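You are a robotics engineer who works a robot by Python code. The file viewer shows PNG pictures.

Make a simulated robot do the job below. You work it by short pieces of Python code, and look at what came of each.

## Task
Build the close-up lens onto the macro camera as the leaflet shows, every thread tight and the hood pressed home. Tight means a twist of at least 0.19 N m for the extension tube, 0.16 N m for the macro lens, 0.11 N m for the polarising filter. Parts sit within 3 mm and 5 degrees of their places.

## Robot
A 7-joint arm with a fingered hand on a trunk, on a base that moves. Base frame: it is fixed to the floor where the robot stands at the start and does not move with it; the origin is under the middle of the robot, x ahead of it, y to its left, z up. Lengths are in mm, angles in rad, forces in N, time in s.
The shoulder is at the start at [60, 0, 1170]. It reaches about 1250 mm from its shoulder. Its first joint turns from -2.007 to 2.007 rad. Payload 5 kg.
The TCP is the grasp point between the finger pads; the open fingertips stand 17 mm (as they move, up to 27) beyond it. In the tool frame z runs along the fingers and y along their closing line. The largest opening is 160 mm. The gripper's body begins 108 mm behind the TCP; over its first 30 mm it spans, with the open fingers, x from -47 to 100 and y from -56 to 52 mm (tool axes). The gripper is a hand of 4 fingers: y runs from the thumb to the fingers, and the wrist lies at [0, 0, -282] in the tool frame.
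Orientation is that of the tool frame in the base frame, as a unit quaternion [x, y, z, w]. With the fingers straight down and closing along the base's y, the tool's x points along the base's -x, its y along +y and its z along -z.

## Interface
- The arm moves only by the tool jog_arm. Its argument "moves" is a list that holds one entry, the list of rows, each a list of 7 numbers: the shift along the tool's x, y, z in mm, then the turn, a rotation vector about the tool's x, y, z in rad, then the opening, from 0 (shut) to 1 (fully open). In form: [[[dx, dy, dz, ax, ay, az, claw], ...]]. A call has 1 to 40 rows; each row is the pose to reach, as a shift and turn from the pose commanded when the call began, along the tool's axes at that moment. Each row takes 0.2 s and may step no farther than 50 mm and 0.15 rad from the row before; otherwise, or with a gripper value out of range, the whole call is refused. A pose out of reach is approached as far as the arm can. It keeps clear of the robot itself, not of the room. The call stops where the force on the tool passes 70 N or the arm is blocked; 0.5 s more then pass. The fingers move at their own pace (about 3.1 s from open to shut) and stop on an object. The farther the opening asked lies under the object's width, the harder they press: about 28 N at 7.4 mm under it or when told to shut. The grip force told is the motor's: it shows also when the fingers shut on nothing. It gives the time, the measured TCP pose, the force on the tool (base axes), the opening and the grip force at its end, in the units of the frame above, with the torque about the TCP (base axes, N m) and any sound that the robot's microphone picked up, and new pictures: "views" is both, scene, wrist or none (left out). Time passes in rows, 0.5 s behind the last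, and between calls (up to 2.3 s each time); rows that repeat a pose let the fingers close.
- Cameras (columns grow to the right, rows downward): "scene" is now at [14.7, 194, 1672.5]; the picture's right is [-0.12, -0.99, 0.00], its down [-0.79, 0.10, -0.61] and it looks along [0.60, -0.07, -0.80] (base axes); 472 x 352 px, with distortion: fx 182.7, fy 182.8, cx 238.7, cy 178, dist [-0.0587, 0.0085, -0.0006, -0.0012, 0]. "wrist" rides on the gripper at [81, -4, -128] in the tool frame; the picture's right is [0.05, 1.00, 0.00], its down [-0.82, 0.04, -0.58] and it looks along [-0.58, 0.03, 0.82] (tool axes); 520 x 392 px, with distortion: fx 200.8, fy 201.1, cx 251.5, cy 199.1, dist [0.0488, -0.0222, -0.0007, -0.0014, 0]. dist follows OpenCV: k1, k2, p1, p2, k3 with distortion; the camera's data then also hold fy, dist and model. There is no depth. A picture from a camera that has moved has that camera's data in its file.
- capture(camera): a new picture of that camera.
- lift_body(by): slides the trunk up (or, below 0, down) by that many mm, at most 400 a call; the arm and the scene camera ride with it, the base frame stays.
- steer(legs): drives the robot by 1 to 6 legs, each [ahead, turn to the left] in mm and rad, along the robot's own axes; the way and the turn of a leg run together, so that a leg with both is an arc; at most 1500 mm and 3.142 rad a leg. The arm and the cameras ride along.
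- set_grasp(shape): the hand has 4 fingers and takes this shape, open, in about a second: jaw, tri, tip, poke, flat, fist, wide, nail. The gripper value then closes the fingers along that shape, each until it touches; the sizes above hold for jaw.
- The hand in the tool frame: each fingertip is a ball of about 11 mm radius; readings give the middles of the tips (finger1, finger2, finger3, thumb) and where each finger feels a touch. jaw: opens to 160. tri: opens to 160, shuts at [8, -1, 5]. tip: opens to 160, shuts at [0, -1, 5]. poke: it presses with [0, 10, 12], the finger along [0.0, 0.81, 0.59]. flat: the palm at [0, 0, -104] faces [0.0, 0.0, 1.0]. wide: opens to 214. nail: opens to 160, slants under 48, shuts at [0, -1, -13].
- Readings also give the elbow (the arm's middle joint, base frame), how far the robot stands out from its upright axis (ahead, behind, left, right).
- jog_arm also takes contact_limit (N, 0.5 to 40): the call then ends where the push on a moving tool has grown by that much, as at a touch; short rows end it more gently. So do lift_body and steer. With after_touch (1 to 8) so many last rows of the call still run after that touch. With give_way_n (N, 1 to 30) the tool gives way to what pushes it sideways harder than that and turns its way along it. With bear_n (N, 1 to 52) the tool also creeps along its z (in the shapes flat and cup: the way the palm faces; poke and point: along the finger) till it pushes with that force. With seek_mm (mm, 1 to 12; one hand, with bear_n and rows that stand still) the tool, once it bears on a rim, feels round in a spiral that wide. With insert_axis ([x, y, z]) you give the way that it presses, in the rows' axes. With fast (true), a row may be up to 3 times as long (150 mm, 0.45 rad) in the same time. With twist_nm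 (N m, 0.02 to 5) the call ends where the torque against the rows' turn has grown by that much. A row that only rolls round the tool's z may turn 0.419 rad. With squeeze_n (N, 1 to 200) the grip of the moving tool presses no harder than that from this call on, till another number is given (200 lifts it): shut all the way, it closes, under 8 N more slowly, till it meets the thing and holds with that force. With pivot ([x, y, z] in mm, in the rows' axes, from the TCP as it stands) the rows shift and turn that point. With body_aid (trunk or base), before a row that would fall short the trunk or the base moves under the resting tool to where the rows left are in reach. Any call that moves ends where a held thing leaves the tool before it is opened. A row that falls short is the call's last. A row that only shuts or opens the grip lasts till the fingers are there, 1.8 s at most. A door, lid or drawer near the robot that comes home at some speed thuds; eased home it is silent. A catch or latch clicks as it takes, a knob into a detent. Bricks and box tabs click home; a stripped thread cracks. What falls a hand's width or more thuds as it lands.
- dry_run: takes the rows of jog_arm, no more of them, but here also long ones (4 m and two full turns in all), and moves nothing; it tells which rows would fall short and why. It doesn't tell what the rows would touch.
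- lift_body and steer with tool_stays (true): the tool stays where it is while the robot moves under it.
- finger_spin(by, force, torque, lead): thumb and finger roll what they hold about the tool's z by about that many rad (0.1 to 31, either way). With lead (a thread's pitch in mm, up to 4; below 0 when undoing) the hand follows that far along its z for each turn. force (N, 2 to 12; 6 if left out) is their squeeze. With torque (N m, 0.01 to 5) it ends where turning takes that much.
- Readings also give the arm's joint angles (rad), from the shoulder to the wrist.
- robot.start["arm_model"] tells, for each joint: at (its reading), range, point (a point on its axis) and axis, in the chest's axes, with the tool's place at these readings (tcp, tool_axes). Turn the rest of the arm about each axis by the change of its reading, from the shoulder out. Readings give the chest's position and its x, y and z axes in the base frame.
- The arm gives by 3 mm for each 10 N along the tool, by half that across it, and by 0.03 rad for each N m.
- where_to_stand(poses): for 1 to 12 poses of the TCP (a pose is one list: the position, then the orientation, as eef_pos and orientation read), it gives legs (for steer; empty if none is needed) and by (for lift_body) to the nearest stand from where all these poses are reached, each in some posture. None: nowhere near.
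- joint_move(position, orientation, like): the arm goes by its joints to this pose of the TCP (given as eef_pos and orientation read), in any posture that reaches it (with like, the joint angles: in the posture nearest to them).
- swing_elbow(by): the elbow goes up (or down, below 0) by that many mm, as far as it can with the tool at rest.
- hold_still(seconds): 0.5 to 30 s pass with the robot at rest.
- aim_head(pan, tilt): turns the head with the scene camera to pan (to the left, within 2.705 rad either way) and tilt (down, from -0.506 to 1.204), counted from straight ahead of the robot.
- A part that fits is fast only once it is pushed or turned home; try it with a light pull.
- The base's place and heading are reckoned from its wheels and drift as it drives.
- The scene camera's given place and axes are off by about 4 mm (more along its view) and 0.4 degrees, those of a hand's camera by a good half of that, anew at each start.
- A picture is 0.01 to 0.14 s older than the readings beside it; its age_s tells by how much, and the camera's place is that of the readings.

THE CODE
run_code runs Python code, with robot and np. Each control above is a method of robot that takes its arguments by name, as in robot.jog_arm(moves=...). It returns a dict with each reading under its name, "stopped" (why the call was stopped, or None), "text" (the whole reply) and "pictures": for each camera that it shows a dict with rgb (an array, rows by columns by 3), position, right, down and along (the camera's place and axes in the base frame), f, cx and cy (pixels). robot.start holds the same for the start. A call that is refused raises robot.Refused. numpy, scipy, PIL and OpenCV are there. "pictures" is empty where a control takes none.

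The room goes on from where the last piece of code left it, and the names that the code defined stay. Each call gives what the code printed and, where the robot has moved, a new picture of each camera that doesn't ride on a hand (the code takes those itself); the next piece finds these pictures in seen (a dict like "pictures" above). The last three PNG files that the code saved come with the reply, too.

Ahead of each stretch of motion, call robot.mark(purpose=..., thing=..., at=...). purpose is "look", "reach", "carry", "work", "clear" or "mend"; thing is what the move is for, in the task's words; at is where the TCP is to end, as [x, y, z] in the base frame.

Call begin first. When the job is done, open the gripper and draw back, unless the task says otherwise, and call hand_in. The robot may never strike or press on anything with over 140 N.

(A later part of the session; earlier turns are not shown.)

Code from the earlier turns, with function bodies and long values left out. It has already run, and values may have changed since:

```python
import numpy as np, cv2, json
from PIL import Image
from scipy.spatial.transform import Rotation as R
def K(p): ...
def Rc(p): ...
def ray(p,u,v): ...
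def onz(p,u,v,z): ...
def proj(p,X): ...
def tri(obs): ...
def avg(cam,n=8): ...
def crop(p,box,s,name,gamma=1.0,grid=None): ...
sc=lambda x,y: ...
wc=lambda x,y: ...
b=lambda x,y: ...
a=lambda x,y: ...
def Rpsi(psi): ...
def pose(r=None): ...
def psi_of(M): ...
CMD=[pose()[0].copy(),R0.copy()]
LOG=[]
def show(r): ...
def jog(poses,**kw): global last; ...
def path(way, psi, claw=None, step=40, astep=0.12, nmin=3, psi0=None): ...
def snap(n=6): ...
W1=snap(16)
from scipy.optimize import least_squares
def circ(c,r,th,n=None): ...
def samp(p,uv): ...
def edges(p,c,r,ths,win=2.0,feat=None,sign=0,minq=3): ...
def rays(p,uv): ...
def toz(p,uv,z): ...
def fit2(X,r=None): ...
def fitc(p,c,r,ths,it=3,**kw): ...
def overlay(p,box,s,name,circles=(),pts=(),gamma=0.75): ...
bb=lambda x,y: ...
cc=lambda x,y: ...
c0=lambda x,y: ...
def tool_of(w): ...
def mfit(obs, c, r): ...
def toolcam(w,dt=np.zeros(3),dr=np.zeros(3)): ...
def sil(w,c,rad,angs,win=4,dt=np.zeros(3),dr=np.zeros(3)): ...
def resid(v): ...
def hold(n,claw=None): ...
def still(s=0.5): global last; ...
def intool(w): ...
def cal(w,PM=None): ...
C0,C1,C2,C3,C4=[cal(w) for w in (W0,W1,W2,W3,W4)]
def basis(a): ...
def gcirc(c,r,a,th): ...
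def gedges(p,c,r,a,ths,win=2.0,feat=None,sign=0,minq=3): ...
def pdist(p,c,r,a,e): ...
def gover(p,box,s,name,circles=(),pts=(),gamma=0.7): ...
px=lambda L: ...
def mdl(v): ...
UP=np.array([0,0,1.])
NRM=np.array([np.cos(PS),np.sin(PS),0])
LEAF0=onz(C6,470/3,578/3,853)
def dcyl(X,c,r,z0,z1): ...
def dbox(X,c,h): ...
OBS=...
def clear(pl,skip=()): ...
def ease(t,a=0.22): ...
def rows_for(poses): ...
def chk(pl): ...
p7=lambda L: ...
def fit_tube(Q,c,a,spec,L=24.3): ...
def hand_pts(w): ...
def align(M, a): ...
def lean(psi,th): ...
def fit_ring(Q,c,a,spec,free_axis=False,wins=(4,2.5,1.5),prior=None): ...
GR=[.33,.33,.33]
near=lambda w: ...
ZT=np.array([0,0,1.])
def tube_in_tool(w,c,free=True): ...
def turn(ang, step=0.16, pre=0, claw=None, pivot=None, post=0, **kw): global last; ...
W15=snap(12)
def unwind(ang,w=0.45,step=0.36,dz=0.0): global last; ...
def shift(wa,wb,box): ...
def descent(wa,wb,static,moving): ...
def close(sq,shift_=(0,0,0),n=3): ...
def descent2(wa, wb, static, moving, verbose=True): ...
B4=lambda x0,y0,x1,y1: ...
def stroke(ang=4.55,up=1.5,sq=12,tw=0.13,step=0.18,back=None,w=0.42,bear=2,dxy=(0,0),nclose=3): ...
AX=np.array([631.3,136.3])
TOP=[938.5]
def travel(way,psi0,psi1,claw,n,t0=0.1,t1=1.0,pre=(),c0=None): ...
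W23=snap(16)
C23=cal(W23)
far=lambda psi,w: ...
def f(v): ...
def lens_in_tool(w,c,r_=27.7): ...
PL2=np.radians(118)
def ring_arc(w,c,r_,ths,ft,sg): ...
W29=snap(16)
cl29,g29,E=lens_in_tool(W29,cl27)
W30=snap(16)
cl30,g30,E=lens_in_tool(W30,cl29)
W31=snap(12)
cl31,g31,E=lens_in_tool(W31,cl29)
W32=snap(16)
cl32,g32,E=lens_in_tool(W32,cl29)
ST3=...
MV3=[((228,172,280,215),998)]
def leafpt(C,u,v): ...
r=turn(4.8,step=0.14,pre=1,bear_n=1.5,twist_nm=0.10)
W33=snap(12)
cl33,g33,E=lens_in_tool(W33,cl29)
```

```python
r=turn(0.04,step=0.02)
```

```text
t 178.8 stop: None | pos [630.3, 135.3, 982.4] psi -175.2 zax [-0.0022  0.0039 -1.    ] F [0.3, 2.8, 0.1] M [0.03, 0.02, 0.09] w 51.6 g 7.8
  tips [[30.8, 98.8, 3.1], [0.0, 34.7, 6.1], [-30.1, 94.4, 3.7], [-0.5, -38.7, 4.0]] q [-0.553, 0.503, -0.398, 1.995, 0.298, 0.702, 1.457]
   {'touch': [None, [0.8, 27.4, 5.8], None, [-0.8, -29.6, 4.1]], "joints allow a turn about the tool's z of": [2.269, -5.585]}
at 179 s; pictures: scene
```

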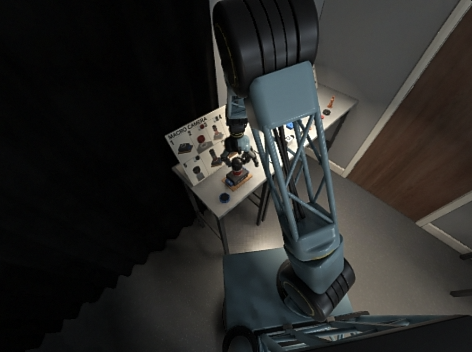

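```python
W34=snap(8)
rows=[[0,0,0,0,0,0.035*i,0.0] for i in range(1,25)]
r=robot.jog_arm(moves=[rows],twist_nm=0.13); last=r; LOG.append(r); show(r); CMD[1]=Rpsi(psi_of(pose(r)[1]))
W35=snap(8)
Image.fromarray(np.vstack([np.array(crop(w,(205,120,300,165),10,'t.png',0.55)) for w in (W34,W35)])).save('a.png')
import os; os.remove('t.png')
```

```text
t 182.3 stop: stopped in row 10: the torque grew by the amount asked; the commanded pose is now the measured one | pos [630.1, 135.7, 982.4] psi 166.7 zax [ 2.e-04  2.e-03 -1.e+00] F [-0.3, 1.7, 0.2] M [-0.02, 0.02, 0.1] w 51.0 g 7.8
  tips [[30.8, 98.8, 3.1], [0.0, 34.7, 6.1], [-30.1, 94.4, 3.7], [-0.4, -37.3, 4.0]] q [-0.616, 0.515, -0.475, 1.997, 0.356, 0.709, 1.723]
   {'touch': [None, [0.1, 26.9, 5.5], None, [-0.6, -27.8, 4.4]], "joints allow a turn about the tool's z of": [1.92, -5.934], 'stopped in row 10': 'the torque grew by the amount asked; the commanded pose is now the measured one'}
at 182 s; pictures: scene, a.png
```

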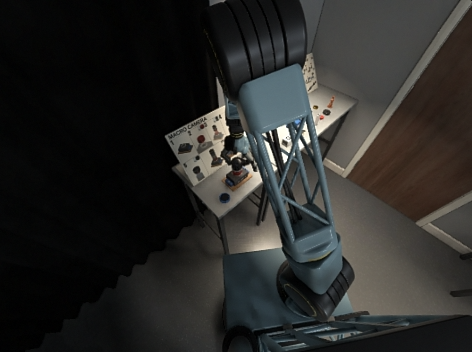

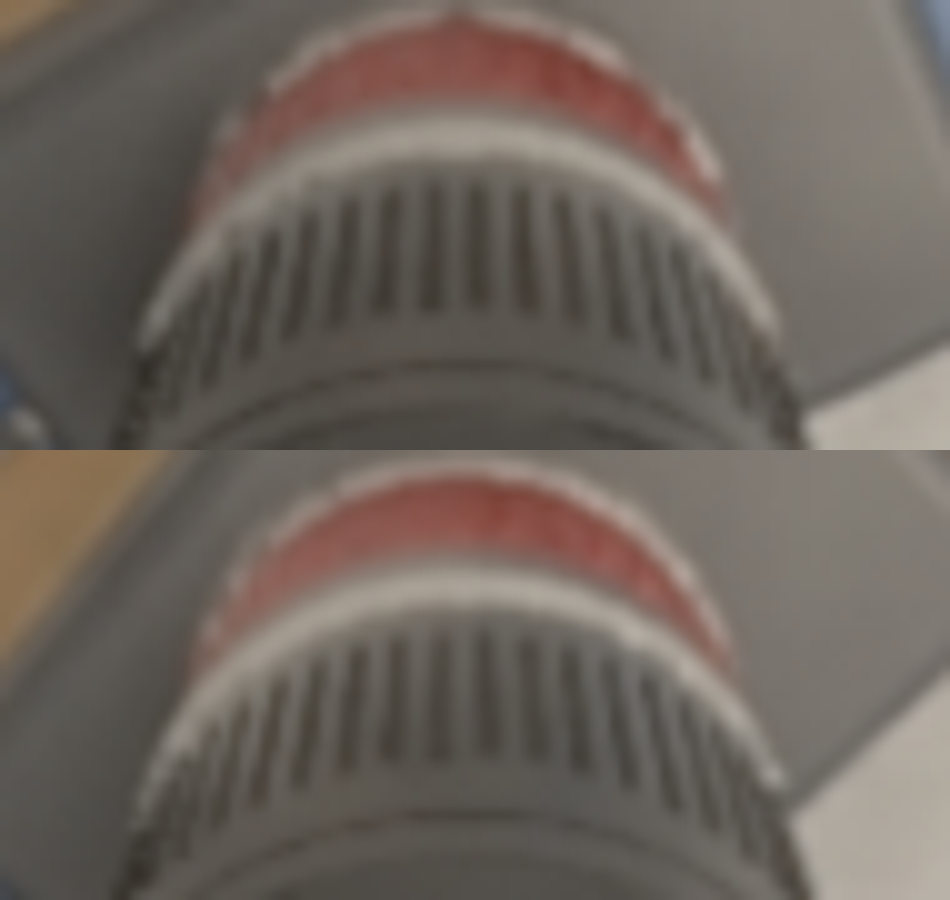

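```python
r=turn(0.09,step=0.03,post=1)
W36=snap(8)
Image.fromarray(np.vstack([np.array(crop(w,(205,120,300,165),10,'a.png',0.55)) for w in (W35,W36)])).save('a.png')
```

```text
t 183.2 stop: None | pos [630.2, 135.7, 982.4] psi 161.7 zax [ 0.0023  0.0017 -1.    ] F [-0.1, 0.6, 0.0] M [-0.01, -0.01, 0.31] w 51.0 g 8.0
  tips [[30.8, 98.8, 3.1], [0.0, 34.7, 6.1], [-30.1, 94.4, 3.7], [-0.4, -37.3, 4.0]] q [-0.634, 0.518, -0.497, 1.997, 0.372, 0.712, 1.798]
   {'touch': [None, [0.4, 26.4, 6.0], None, [2.1, -27.8, 4.4]], "joints allow a turn about the tool's z of": [1.745, -6.109]}
at 183 s; pictures: scene, a.png
```

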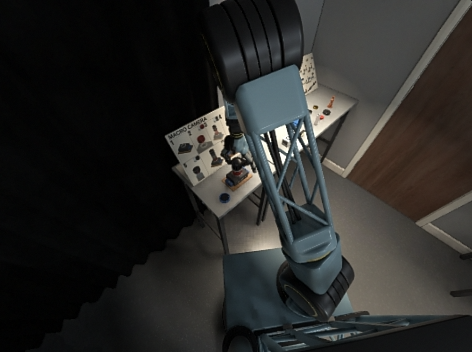

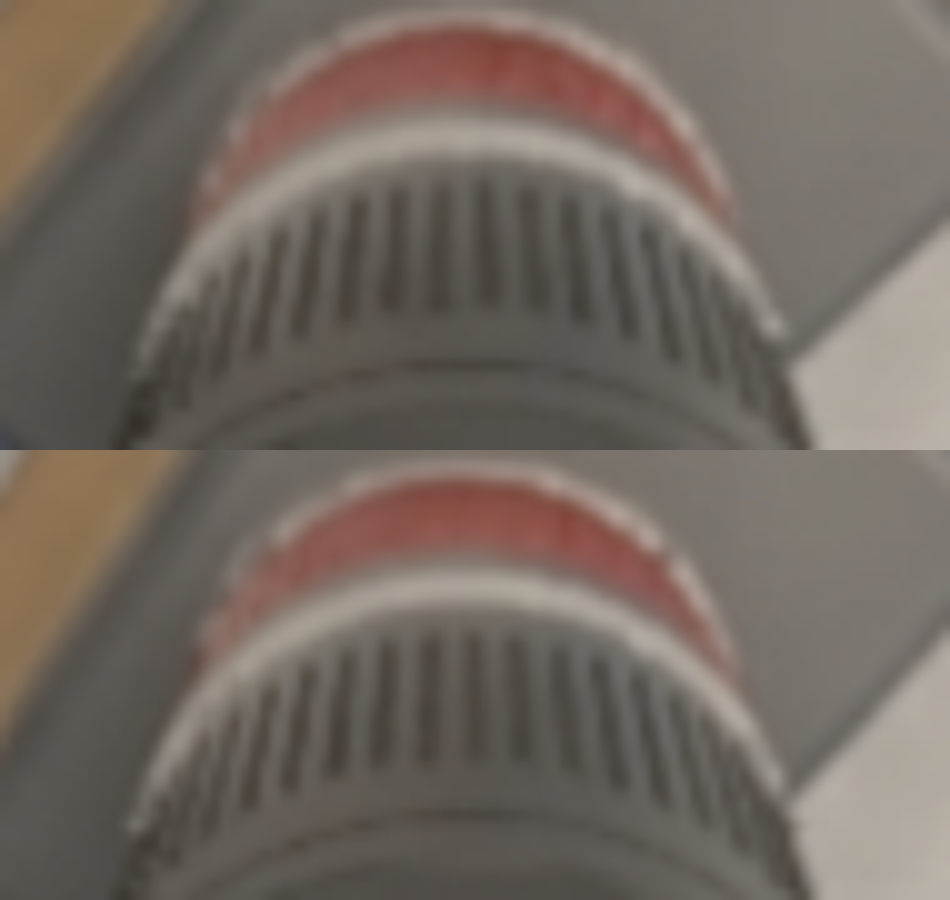

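```python
crop(W23,(295,70,378,152),12,'a.png',0.6)
crop(W15,(222,222,285,275),16,'b.png',0.6)
crop(W1,(385,90,445,142),16,'c.png',0.6)
```

```text
at 183 s; pictures: a.png, b.png, c.png
```

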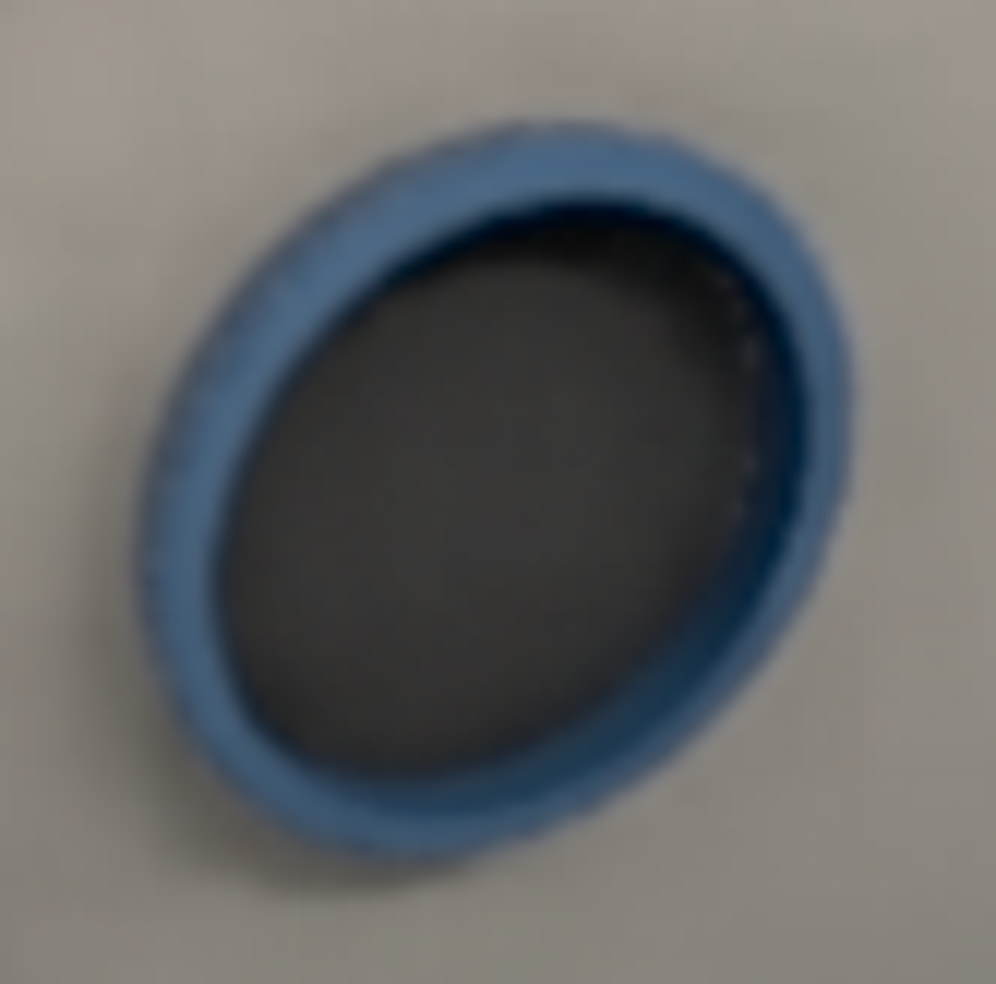

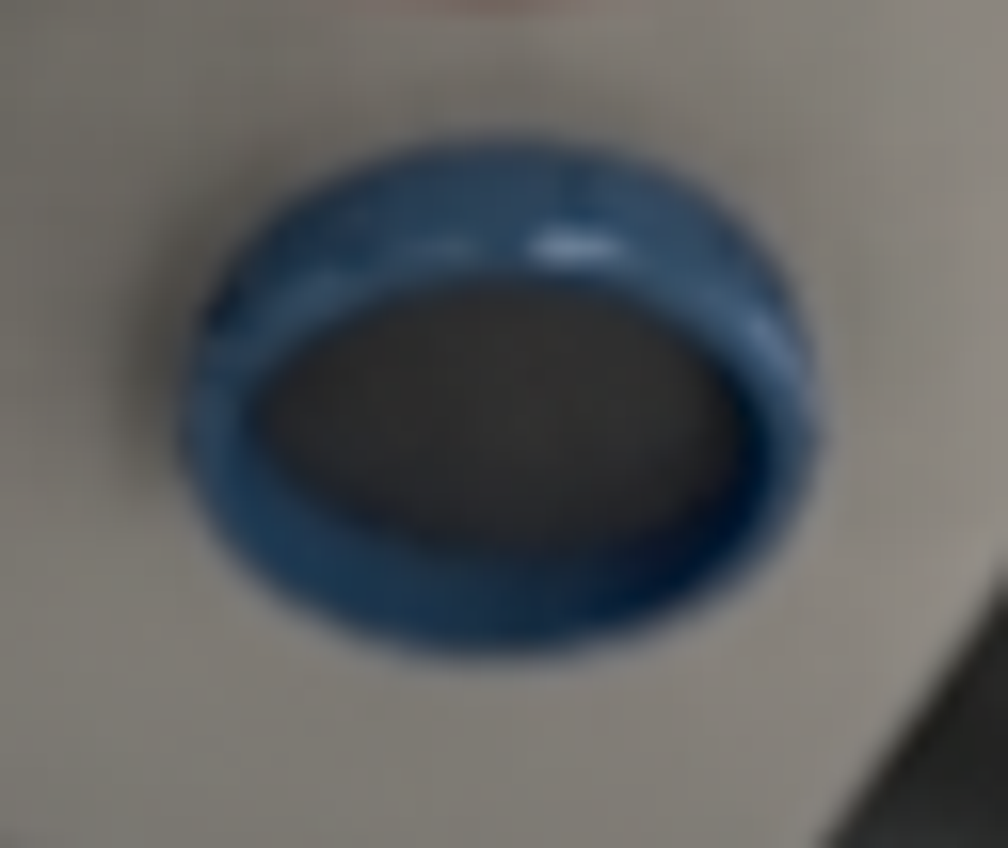

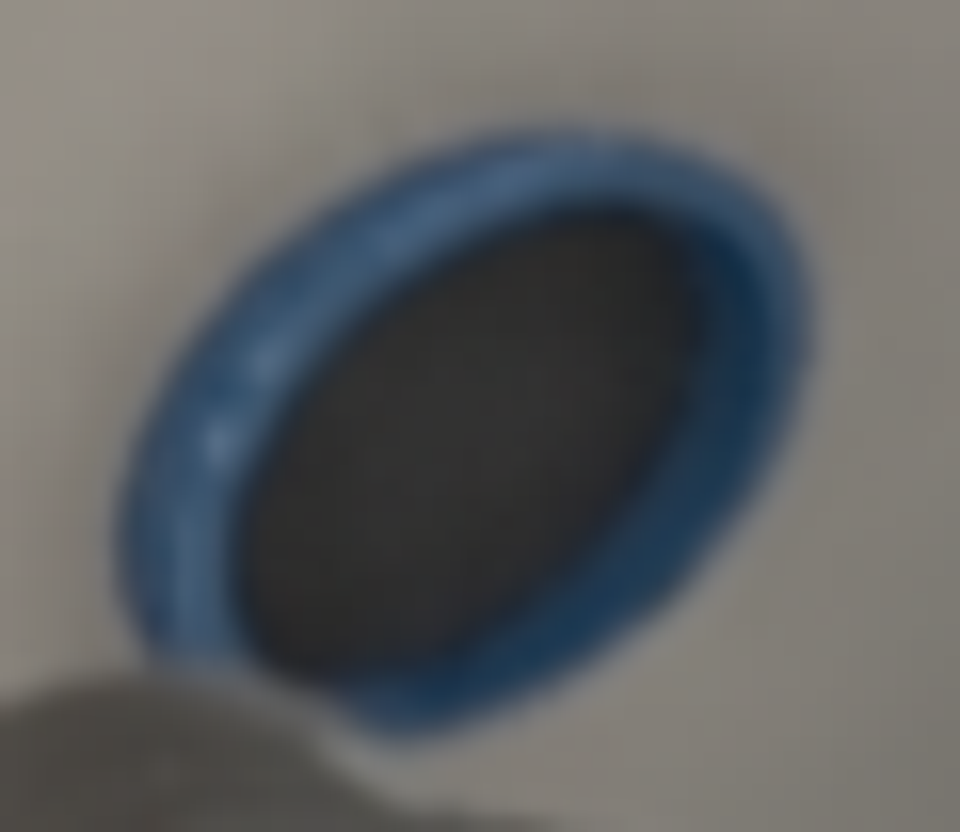

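```python
C15=cal(W15); BLU=[-1,0,1]
views=[C1,C15,C23]
F=np.array([511,214,868.,28.5,856,24])   # x,y,ztop,Rout,zbottom,Rin
for it,win in enumerate((4,2.5,1.5)):
    EE=[]
    for C in views:
        h=np.degrees(np.arctan2(F[1]-C['position'][1],F[0]-C['position'][0]))
        et=gedges(C,F[:3],F[3],UP,h+np.arange(-75,76,6),win=win,feat=GR,sign=1)
        eb_=gedges(C,[F[0],F[1],F[4]],F[3],UP,h+180+np.arange(-65,66,6),win=win,feat=[1,0,0],sign=1)
        ei=gedges(C,F[:3],F[5],UP,h+180+np.arange(-80,81,6),win=win,feat=GR,sign=1)
        EE.append((C,et,eb_,ei))
    def f(v): return np.concatenate([np.r_[pdist(C,v[:3],v[3],UP,et),pdist(C,[v[0],v[1],v[4]],v[3],UP,eb_),pdist(C,v[:3],v[5],UP,ei)] for C,et,eb_,ei in EE])
    o=least_squares(f,F,loss='soft_l1',f_scale=.4); F=o.x; print(F.round(2),np.std(o.fun).round(2))
for C,et,eb_,ei in EE:
    o=least_squares(lambda v:np.r_[pdist(C,[v[0],v[1],F[2]],v[2],UP,et),pdist(C,[v[0],v[1],v[3]],v[2],UP,eb_),pdist(C,[v[0],v[1],F[2]],v[4],UP,ei)],[F[0],F[1],F[3],F[4],F[5]],loss='soft_l1',f_scale=.3); print(o.x.round(2),np.std(o.fun).round(2))
gover(C15,(222,222,285,275),16,'b.png',[(F[:3],F[3],UP),([F[0],F[1],F[4]],F[3],UP),(F[:3],F[5],UP)],EE[1][1:],0.6)
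```

```text
[507.36 216.31 863.02  27.93 851.47  24.04] 0.84
[507.31 216.39 862.95  27.95 851.41  24.03] 0.55
[507.33 216.41 862.97  27.96 851.44  24.  ] 0.52
[508.44 215.98  27.61 851.14  23.86] 0.13
[506.18 215.91  27.77 851.09  23.82] 0.26
[507.09 216.83  28.09 850.71  24.26] 0.15
at 183 s; pictures: b.png
```

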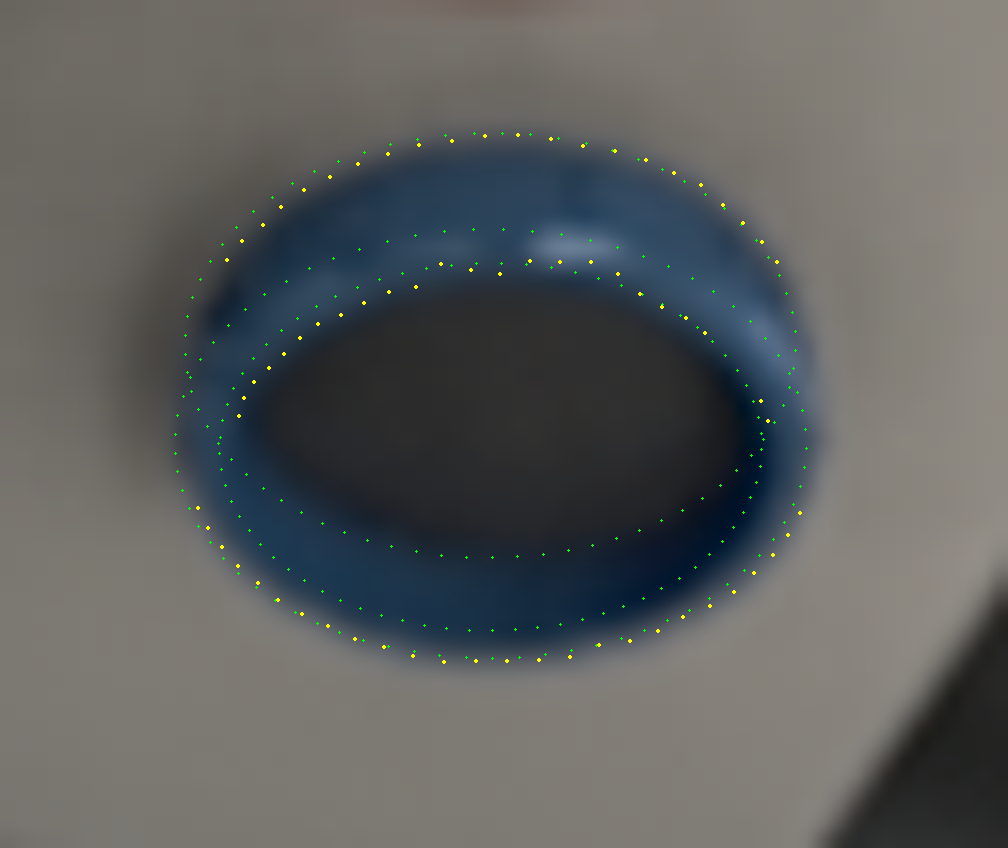

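```python
TOP[0]=1000; OBS['filter']=lambda X:dcyl(X,F[:2],28.5,850,866)
def hand_pts2(w,_old=hand_pts):
    S=_old(w); ex=[[x,y,z,0] for x in np.linspace(-47,100,8) for y in np.linspace(-56,52,6) for z in (-108,-125,-145,-167)]
    return np.vstack([S,ex])
if hand_pts.__name__!='hand_pts2': hand_pts=hand_pts2
for d in (70,80,90,100,110): print(d,clear([(np.array([F[0],F[1],z]),Rpsi(np.radians(d)),c) for z in (866,890,920,950) for c in (0,0.5)])['stack'])
CMD[0]=np.array([630.6,135.9,982.6])
PFi=np.radians(90); p0=psi_of(CMD[1])-2*np.pi
Hf=np.array([F[0],F[1],900.])
pl=travel([(CMD[0][0],CMD[0][1],1045),(Hf[0],Hf[1],1045),Hf],p0,PFi,0.5,30,t0=0.0,t1=0.68,pre=hold(1,0.45),c0=0.45)
chk(pl); print(clear(pl))
for i in range(0,31,3): print(i,pl[i][0].round(0),round(np.degrees(psi_of(pl[i][1]))),clear([pl[i]])['stack'])
print(robot.dry_run(moves=[rows_for(pl)])['text'])
```

```text
70 (18.6, 5)
80 (28.1, 5)
90 (40.0, 3)
100 (24.2, 3)
110 (9.5, 0)
rows 31 max step 14.6 max turn 0.290
{'table': (32.8, 30), 'body': (23.5, 30), 'clamps': (23.2, 30), 'board': (38.2, 30), 'hood': (115.2, 4), 'filter': (24.5, 30), 'leaflet': (113.6, 9), 'gonio': (229.7, 5), 'box': (276.4, 4), 'stack': (7.2, 0)}
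0 [631. 136. 983.] 162 (7.2, 0)
3 [631. 136. 991.] -174 (8.3, 0)
6 [ 630.  136. 1016.] -124 (10.3, 0)
9 [ 608.  151. 1041.] -74 (25.3, 0)
12 [ 573.  174. 1045.] -24 (53.7, 0)
15 [ 538.  197. 1041.] 26 (45.0, 0)
18 [ 513.  213. 1015.] 74 (38.4, 0)
21 [508. 216. 973.] 90 (46.4, 0)
24 [507. 216. 933.] 90 (40.7, 0)
27 [507. 216. 908.] 90 (40.7, 0)
30 [507. 216. 900.] 90 (40.7, 0)
every row is in reach
fingertips at the last pose, as now bent (base frame): [[409.0, 187.0, 897.0], [473.0, 217.0, 894.0], [414.0, 247.0, 896.0], [546.0, 216.0, 896.0]]
at 183 s; pictures: scene
```

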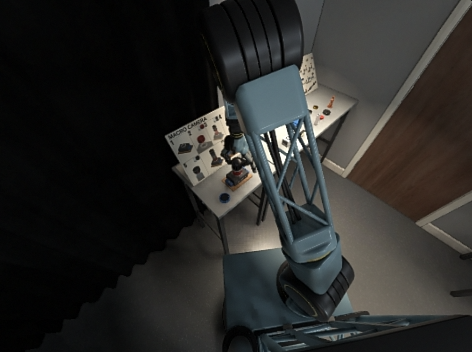

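```python
robot.mark(purpose='reach',thing='polarising filter',at=[float(F[0]),float(F[1]),866.])
r=jog(pl[:1]); r=jog(pl[1:],fast=True)
W37=snap(16); C37=cal(W37); Q37=intool(W37); P,M=tool_of(W37); print(Hf,P)
def filter_fit(Q,c,a=ZT,h=12,R_=28,Ri=24,wins=(3,2,1.5),farw=75):
    spec=[(0,R_,180+np.arange(-farw,farw+1,5),[1,0,0],1),(h,R_,np.arange(-65,66,5),[1,0,0],1),(0,Ri,np.arange(-85,86,5),GR,1)]
    return fit_ring(Q,c,a,spec,wins=wins)
cf,_,sd,E=filter_fit(Q37,M.T@(F[:3]-P)); print(cf.round(2),sd,(P+M@cf).round(2))
gover(Q37,(205,105,300,200),11,'a.png',[(cf,28,ZT),(cf+12*ZT,28,ZT),(cf,24,ZT)],E,0.6)
crop(W37,(0,0,520,392),2,'b.png',0.6)
```

```text
t 184.9 stop: None | pos [630.2, 135.8, 982.3] psi 161.2 zax [ 0.0023  0.0016 -1.    ] F [-0.7, -0.3, -0.7] M [0.04, 0.03, -0.01] w 71.2 g 0.0
  tips [[29.5, 123.6, -14.2], [-0.1, 46.2, 6.2], [-29.5, 120.2, -11.4], [0.7, -48.7, 3.8]] q [-0.635, 0.52, -0.499, 1.997, 0.374, 0.712, 1.805]
   {'mean force': [-0.17, -0.03, 0.23], "joints allow a turn about the tool's z of": [1.745, -6.109]}
t 191.2 stop: None | pos [508.0, 216.2, 900.2] psi 89.8 zax [ 0.0028  0.0056 -1.    ] F [-0.3, 0.1, -0.4] M [-0.04, 0.01, 0.01] w 78.0 g 0.1
  tips [[30.0, 124.4, -14.4], [0.0, 50.5, 5.3], [-30.2, 122.9, -12.6], [-0.1, -52.6, 4.2]] q [-0.063, 0.543, 0.447, 2.241, -0.529, 0.452, -2.203]
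   {"joints allow a turn about the tool's z of": [6.283, -1.396]}
[507.33490878 216.41097289 900.        ] [508.15217464 216.69482033 900.85404785]
[ 0.88  1.07 36.43] 0.20157787074924385 [507.18 215.98 864.42]
at 191 s; pictures: scene, a.png, b.png
```

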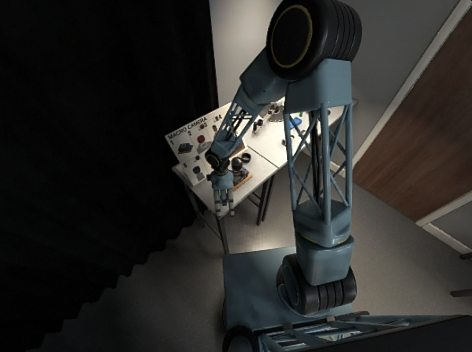

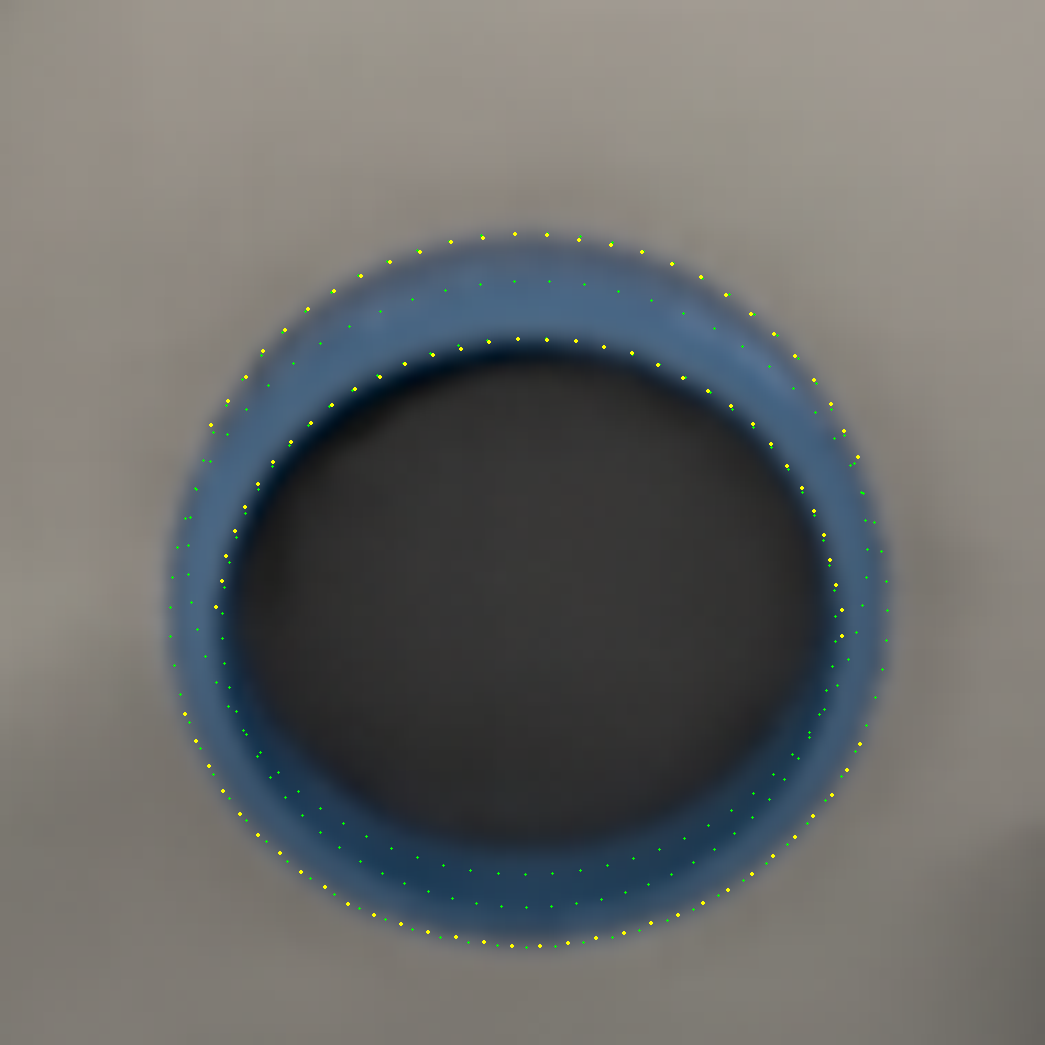

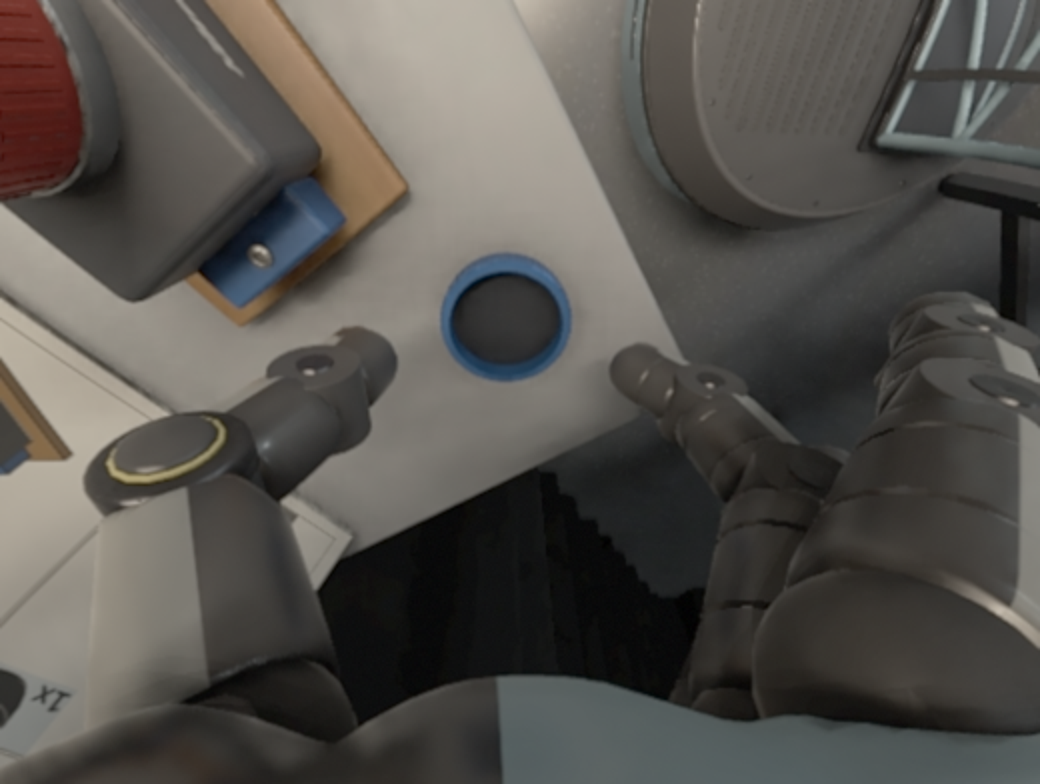

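```python
d=M@cf; A=CMD[0]+[d[0],d[1],0]; Mf=Rpsi(PFi)
zs=[894,886,880,875,871.5,869,867.5,866,864.8,863.6,862.4]
pl=[(np.array([A[0],A[1],z]),Mf,0.42) for z in zs]
r=jog(pl,contact_limit=3)
CMD[0]=np.array([A[0],A[1],last['eef_pos'][2]]); CMD[1]=Mf.copy()
W38=snap(16); Q38=intool(W38); P,M=tool_of(W38); print(P)
cf38,_,sd,E=filter_fit(Q38,[0,0,P[2]-864.4]); print(cf38.round(2),sd,(P+M@cf38).round(2))
gover(Q38,(170,125,340,235),7,'a.png',[(cf38,28,ZT),(cf38+12*ZT,28,ZT),(cf38,24,ZT)],E,0.6)
```

```text
t 193.7 stop: stopped in row 9: the force on the tool changed by as much as was asked; the commanded pose now lies on the row's line, as far along as the tool got | pos [508.3, 216.1, 870.4] psi 89.8 zax [ 0.0028  0.0056 -1.    ] F [-0.5, 0.3, 2.5] M [0.01, 0.09, 0.0] w 67.0 g 0.1
  tips [[30.9, 125.0, -15.3], [-0.7, 43.7, 6.2], [-29.9, 124.8, -14.7], [-0.2, -46.9, 4.3]] q [-0.112, 0.599, 0.389, 2.241, -0.581, 0.393, -2.154]
   {'touch': [None, [2.9, 44.3, 19.1], None, None], "joints allow a turn about the tool's z of": [6.283, -1.396], 'stopped in row 9': "the force on the tool changed by as much as was asked; the commanded pose now lies on the row's line, as far along as the tool got"}
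[509.81106761 216.85445849 869.92946976]
[ 0.34 -0.24  4.31] 0.20014395663064805 [510.06 216.54 865.62]
at 194 s; pictures: scene, a.png
```

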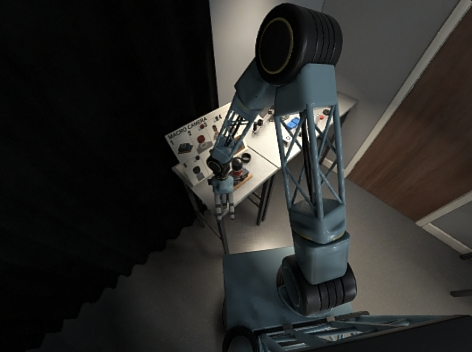

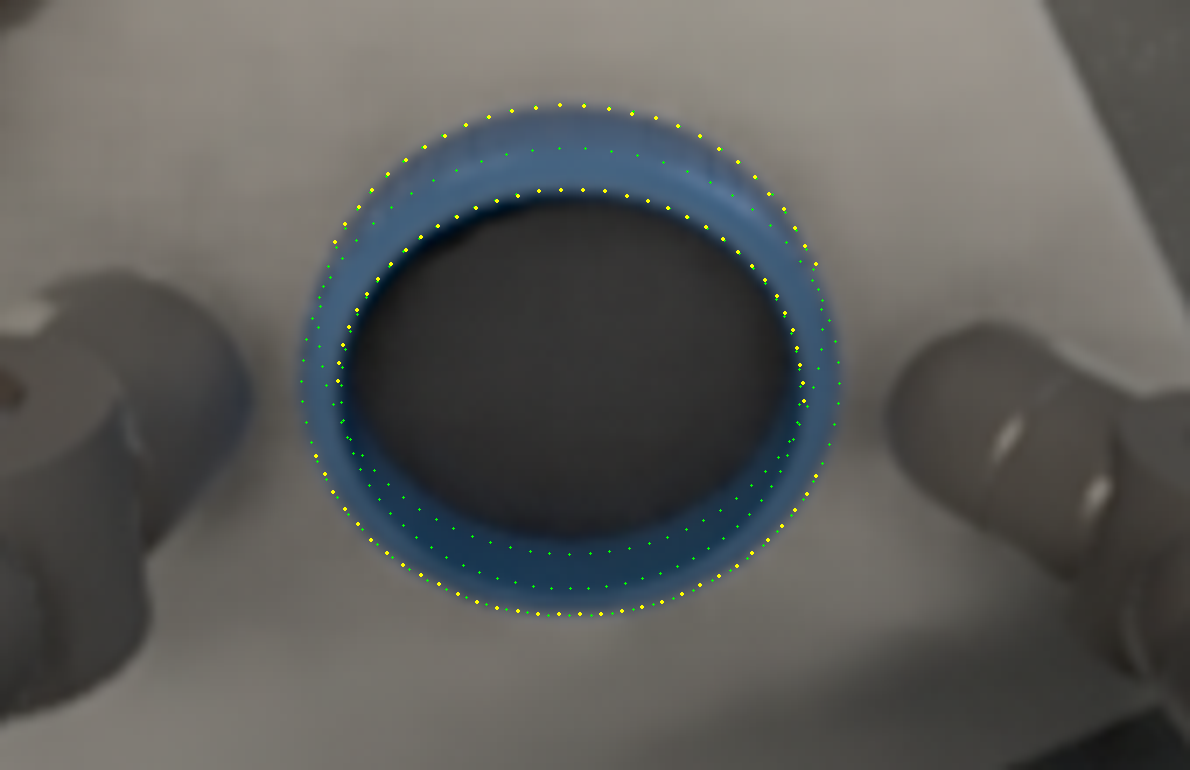

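```python
piv=np.array([0,44,19.]); a_=-0.027
pl=[]
for e in (0.5,1,1,1):
    Mx=Mf@R.from_rotvec([e*a_,0,0]).as_matrix(); pl.append((CMD[0]+Mf@piv-Mx@piv,Mx,0.42))
r=jog(pl,bear_n=4); CMD[0][2]=last['eef_pos'][2]
W39=snap(12); Q39=intool(W39); P,M=tool_of(W39); print(P,M.T@-UP)
cf39,_,sd,E=filter_fit(Q39,cf38-[0,0,1.2],a=M.T@-UP); print(cf39.round(2),sd)
```

```text
t 194.6 stop: None | pos [508.3, 216.5, 868.4] psi 89.8 zax [-0.0198  0.     -0.9998] F [-0.7, -0.4, 6.9] M [0.0, -0.35, 0.0] w 67.3 g 0.1
  tips [[30.9, 125.0, -15.3], [-0.7, 43.7, 6.2], [-29.9, 124.8, -14.7], [0.1, -46.3, 3.7]] q [-0.091, 0.611, 0.412, 2.225, -0.565, 0.424, -2.176]
   {'mean force': [0.05, 1.11, 5.37], 'touch': [None, None, None, [0.6, -51.2, 17.6]], "joints allow a turn about the tool's z of": [6.283, -1.396]}
[508.53789034 215.87829734 868.822561  ] [-9.76918527e-04 -1.79842185e-02  9.99837794e-01]
[0.28 0.45 4.03] 0.197925063834846
at 195 s; pictures: scene
```

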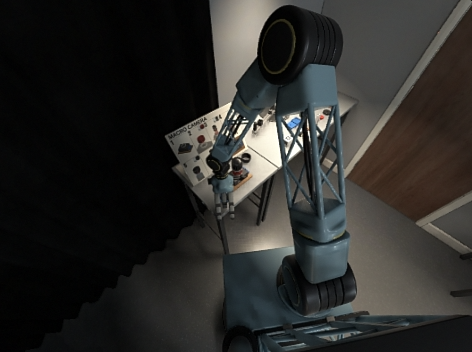

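```python
r=jog(hold(5,0.0),bear_n=3,squeeze_n=6); CMD[0][2]=last['eef_pos'][2]
W40=snap(12); Q40=intool(W40); P,M=tool_of(W40); print(P,M.T@-UP)
cf40,_,sd,E=filter_fit(Q40,cf39,a=M.T@-UP); print(cf40.round(2),sd)
af=M.T@-UP
gover(Q40,(170,125,340,235),7,'a.png',[(cf40,28,af),(cf40+12*af,28,af),(cf40,24,af)],E,0.6)
```

```text
t 196.8 stop: None | pos [507.8, 216.6, 869.7] psi 89.7 zax [-2.550e-02  1.000e-04 -9.997e-01] F [0.1, -0.4, 2.7] M [0.03, -0.18, -0.01] w 52.1 g 6.5
  tips [[30.6, 100.2, 1.3], [-0.4, 34.6, 6.2], [-29.6, 98.9, 3.4], [0.0, -41.5, 4.1]] q [-0.087, 0.611, 0.415, 2.224, -0.562, 0.431, -2.178]
   {'mean force': [0.96, -0.4, 2.42], 'touch': [None, [1.8, 26.6, 6.6], None, [-0.6, -36.1, 8.3]], "joints allow a turn about the tool's z of": [6.283, -1.396]}
[508.48380707 215.92794064 869.30442567] [-0.00151554 -0.02159641  0.99976562]
[ 0.21 -1.54  4.09] 0.2098324835178839
at 197 s; pictures: scene, a.png
```

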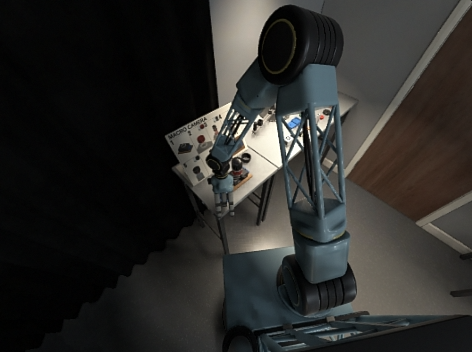

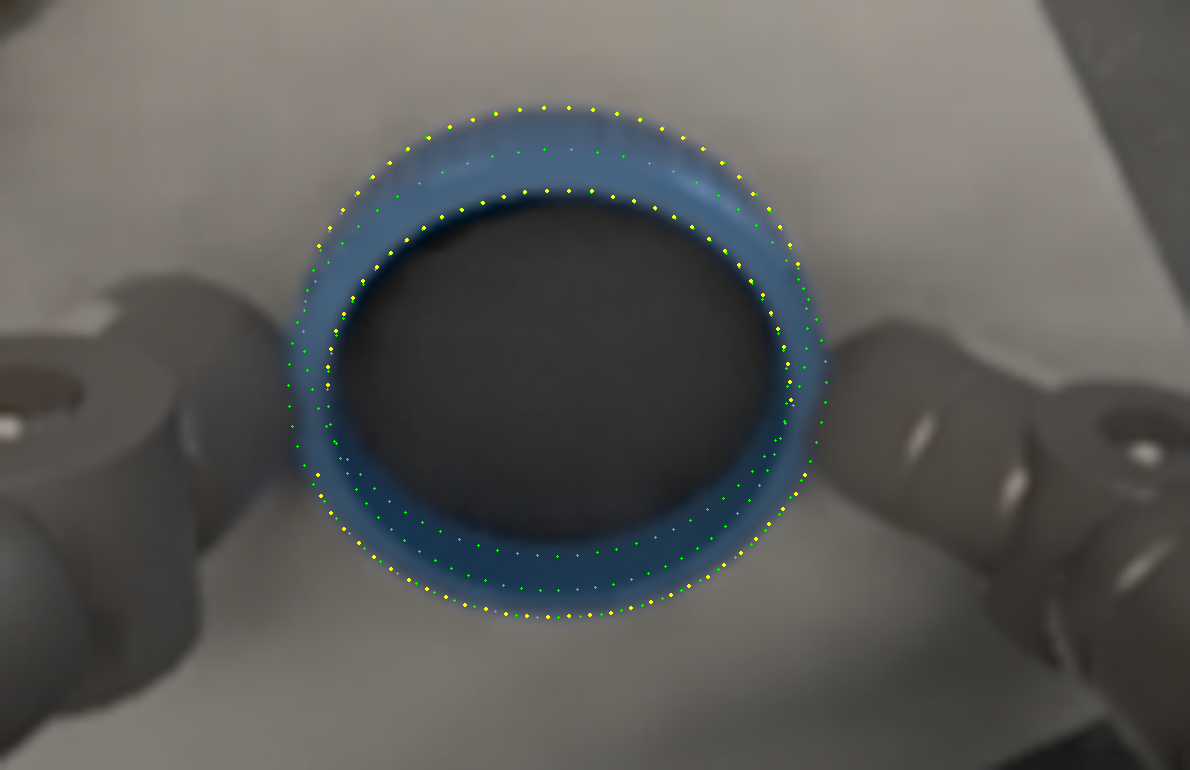

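```python
robot.mark(purpose='carry',thing='polarising filter',at=[float(AX[0]),float(AX[1]),1016.])
Z_F=last['eef_pos'][2]
pl=[(CMD[0]+[0,0,z],CMD[1].copy(),0.) for z in (1.5,4,6.5)]
r=jog(pl)
W41=snap(12); cf41,af41,sd,E=fit_ring(intool(W41),cf40,af,[(0,28,180+np.arange(-75,76,5),[1,0,0],1),(12,28,np.arange(-65,66,5),[1,0,0],1),(0,24,np.arange(-85,86,5),GR,1)],wins=(3,2,1.5)); print(cf41.round(2),sd)
r=still(2.0)
W42=snap(12); cf42,_,sd,E=filter_fit(intool(W42),cf41,a=af); print(cf42.round(2),sd)
for bx in ((225,135,275,160),(225,195,275,220)): print(shift(W40,W41,bx),shift(W41,W42,bx))
gover(intool(W42),(170,125,340,235),7,'a.png',[(cf40,28,af),(cf40+12*af,28,af),(cf40,24,af)],[],0.6)
```

```text
t 197.8 stop: None | pos [506.4, 215.3, 873.4] psi 89.8 zax [-0.0283  0.     -0.9996] F [0.2, 0.2, -0.6] M [-0.03, -0.01, -0.02] w 51.6 g 5.5
  tips [[30.5, 98.1, 3.6], [-0.4, 34.6, 6.2], [-30.0, 95.3, 4.2], [0.3, -40.0, 3.6]] q [-0.077, 0.604, 0.428, 2.224, -0.552, 0.443, -2.187]
   {'touch': [None, [1.0, 25.5, 6.1], None, [0.7, -29.8, 3.5]], "joints allow a turn about the tool's z of": [6.283, -1.396]}
[ 0.24 -1.45  4.07] 0.22187732550277678
t 199.8 stop: None | pos [506.6, 215.2, 873.3] psi 89.8 zax [-0.0283  0.     -0.9996] F [-0.8, -0.5, -0.9] M [-0.02, -0.02, -0.03] w 51.6 g 6.2
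  tips [[30.5, 98.1, 3.6], [-0.4, 34.6, 6.2], [-30.0, 95.3, 4.2], [0.3, -40.0, 3.6]] q [-0.077, 0.604, 0.428, 2.224, -0.552, 0.443, -2.187]
   {'mean force': [-0.13, 0.01, -0.37], 'touch': [None, [0.8, 26.1, 6.0], None, [0.3, -29.7, 4.7]]}
[ 0.24 -1.46  4.07] 0.2213628919385625
(array([ 0.31, -0.01]), 0.997) (array([-0.01,  0.01]), 1.0)
(array([ 0.28, -0.05]), 0.999) (array([-0.  , -0.01]), 1.0)
at 200 s; pictures: scene, a.png
```

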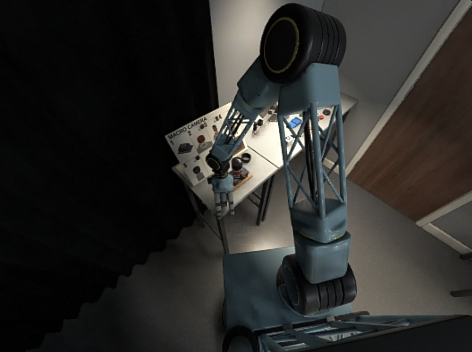

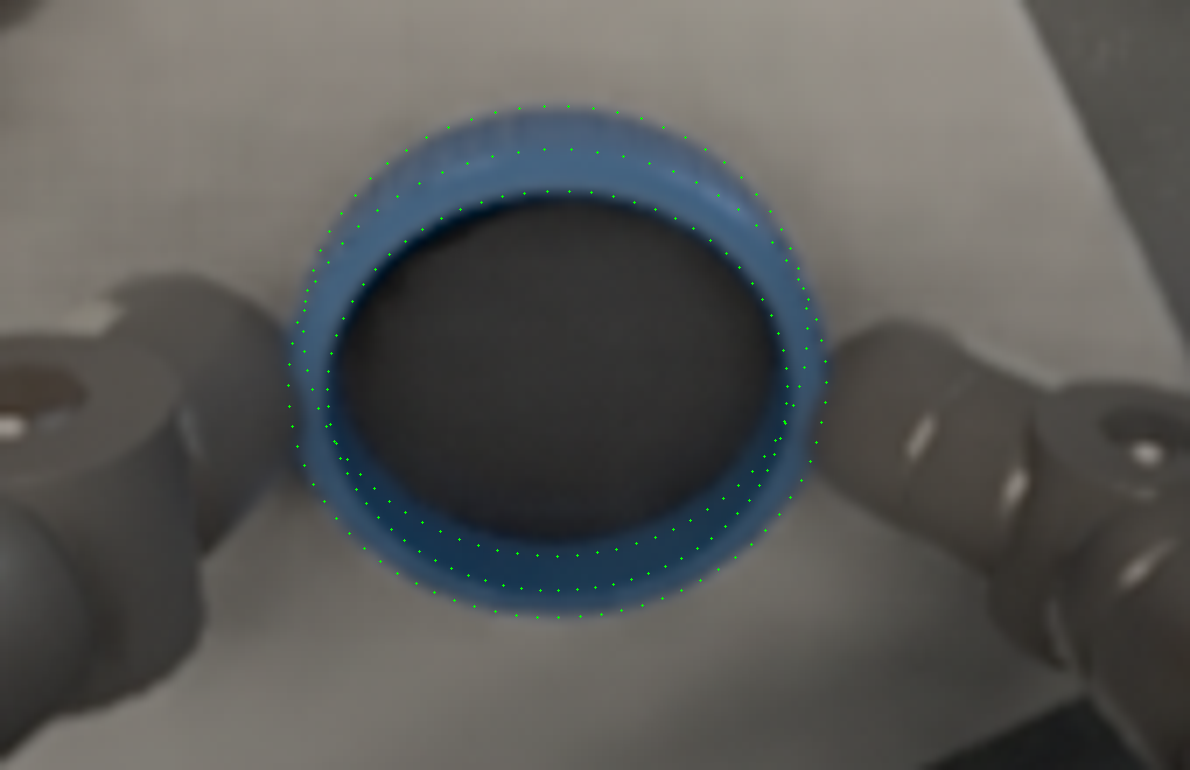

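```python
OBS.pop('filter')
aF=np.array([-0.001,-0.0235,1.0]); aF/=np.linalg.norm(aF)
def Mfil(psi): return align(Rpsi(psi),aF)
M3=Mfil(PL2); AX2=np.array([631.2,135.8])
Wp=np.array([AX2[0],AX2[1],1034])-52*Rpsi(PL2)[:,0]
pl=travel([(CMD[0][0],CMD[0][1],1040),Wp],PFi,PL2,0.,24,t0=0.55,t1=1.0)
pl=[(P_,Mfil(psi_of(M_)),c) for P_,M_,c in pl]
chk(pl); print(clear(pl)); print('filter clearance',min(dcyl((P_-[0,0,19])[None],AX2,56,900,1000)[0] for P_,_,_ in pl))
d=robot.dry_run(moves=[rows_for(pl)])['text']; print(d); assert 'every row' in d
r=jog(pl)
W43=snap(16); Q43=intool(W43); P,M=tool_of(W43); print(Wp,P,M.T@-UP)
cf43,_,sd,E=filter_fit(Q43,cf42,a=aF); print(cf43.round(2),sd)
cl=M.T@(np.array([AX2[0],AX2[1],998.5])-P); dn=M.T@-UP
gover(Q43,(185,40,325,230),6,'a.png',[(cf43,28,aF),(cf43,24,aF),(cl,27.7,dn),(cl+2*dn,19.3,dn)],[],0.55)
```

```text
rows 24 max step 13.8 max turn 0.053
{'table': (9.3, 0), 'body': (19.4, 0), 'clamps': (15.6, 0), 'board': (26.4, 0), 'hood': (182.7, 0), 'leaflet': (114.1, 0), 'gonio': (344.7, 23), 'box': (415.5, 22), 'stack': (32.6, 20)}
filter clearance 15.0
every row is in reach
fingertips at the last pose, as now bent (base frame): [[534.0, 109.0, 1030.0], [577.0, 165.0, 1027.0], [509.0, 163.0, 1030.0], [643.0, 200.0, 1027.0]]
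t 205.0 stop: None | pos [607.1, 181.7, 1032.1] psi 117.4 zax [-0.0224 -0.0098 -0.9997] F [-0.2, -0.3, -0.9] M [-0.01, 0.0, 0.02] w 51.8 g 6.2
  tips [[30.5, 98.1, 3.6], [-0.4, 34.6, 6.2], [-30.0, 95.3, 4.2], [0.3, -40.0, 3.6]] q [0.3, 0.511, 0.78, 1.979, -0.471, 0.866, -2.88]
   {'touch': [None, [0.1, 25.8, 6.2], None, [-0.5, -29.6, 4.4]], "joints allow a turn about the tool's z of": [6.283, -0.698]}
[ 606.78747874  181.71327483 1034.        ] [ 606.01372772  181.49740945 1033.21730119] [-0.00153951 -0.02359992  0.9997203 ]
[ 0.29 -1.46  4.12] 0.24867676314709136
at 205 s; pictures: scene, a.png
```

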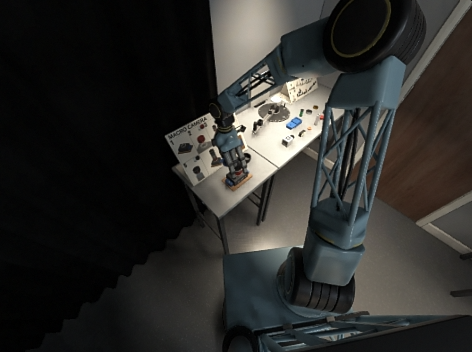

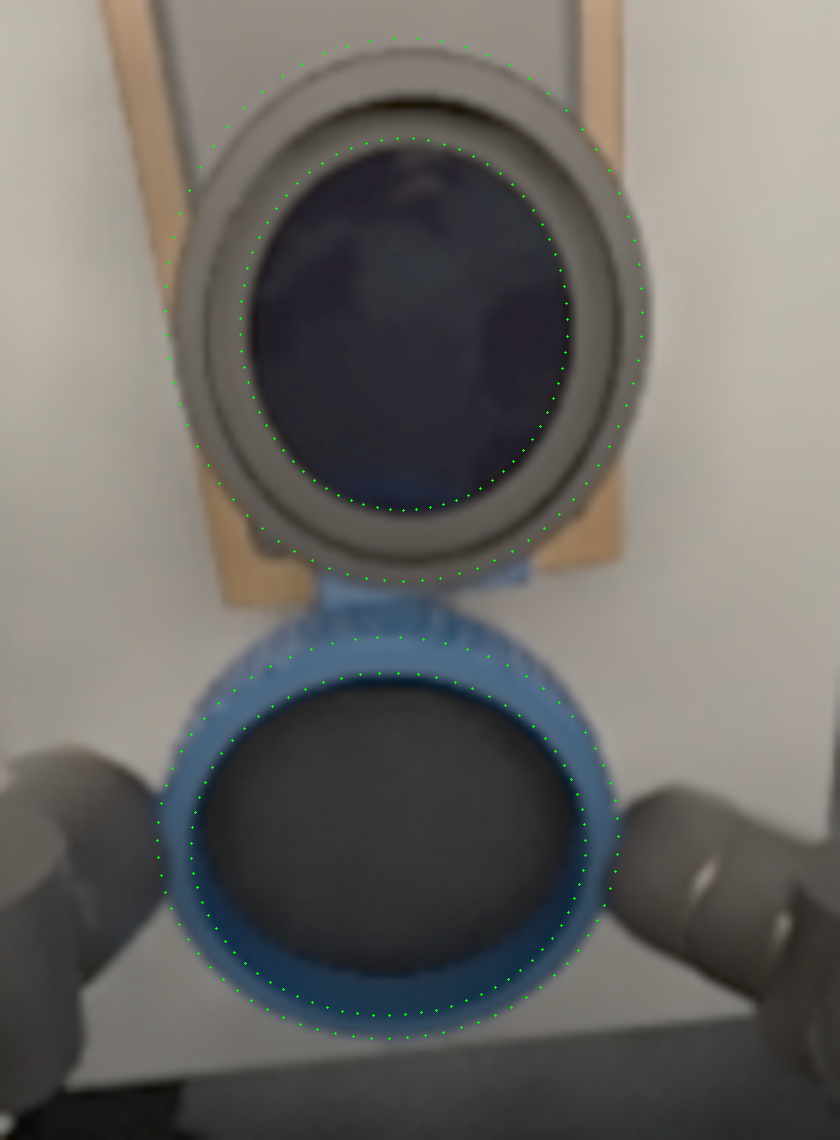

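```python
g43,_,sd,Eg=fit_ring(Q43,cl+2*dn,dn,[(0,19.5,np.arange(0,360,5),[.5,.5,0],1)],wins=(3,2)); print('glass',g43.round(2),sd)
r43,_,sd,Er=fit_ring(Q43,g43-4*dn,dn,[(0,27.7,np.r_[-140:141:5],GR,1)],wins=(2.5,1.5)); print('rim',r43.round(2),sd,(P+M@r43).round(2))
foot=cf43+14.7*aF
top=g43+dn*((r43-g43)@dn); tgt=(top+r43)/2
dW=M@(tgt-foot); print('move',dW.round(2),'in tool',(tgt-foot).round(2))
gover(Q43,(205,40,300,145),10,'a.png',[(r43,27.7,dn),(g43,19.5,dn),(r43,24,dn)],Eg+Er,0.55)
```

```text
glass [51.45 -1.21 36.78] 0.09351713468044327
rim [51.39 -1.15 32.17] 0.1894790890229151 [ 630.12  136.05 1001.11]
move [ 22.75 -45.85 -13.26] in tool [51.15  0.67 13.36]
at 205 s; pictures: a.png
```

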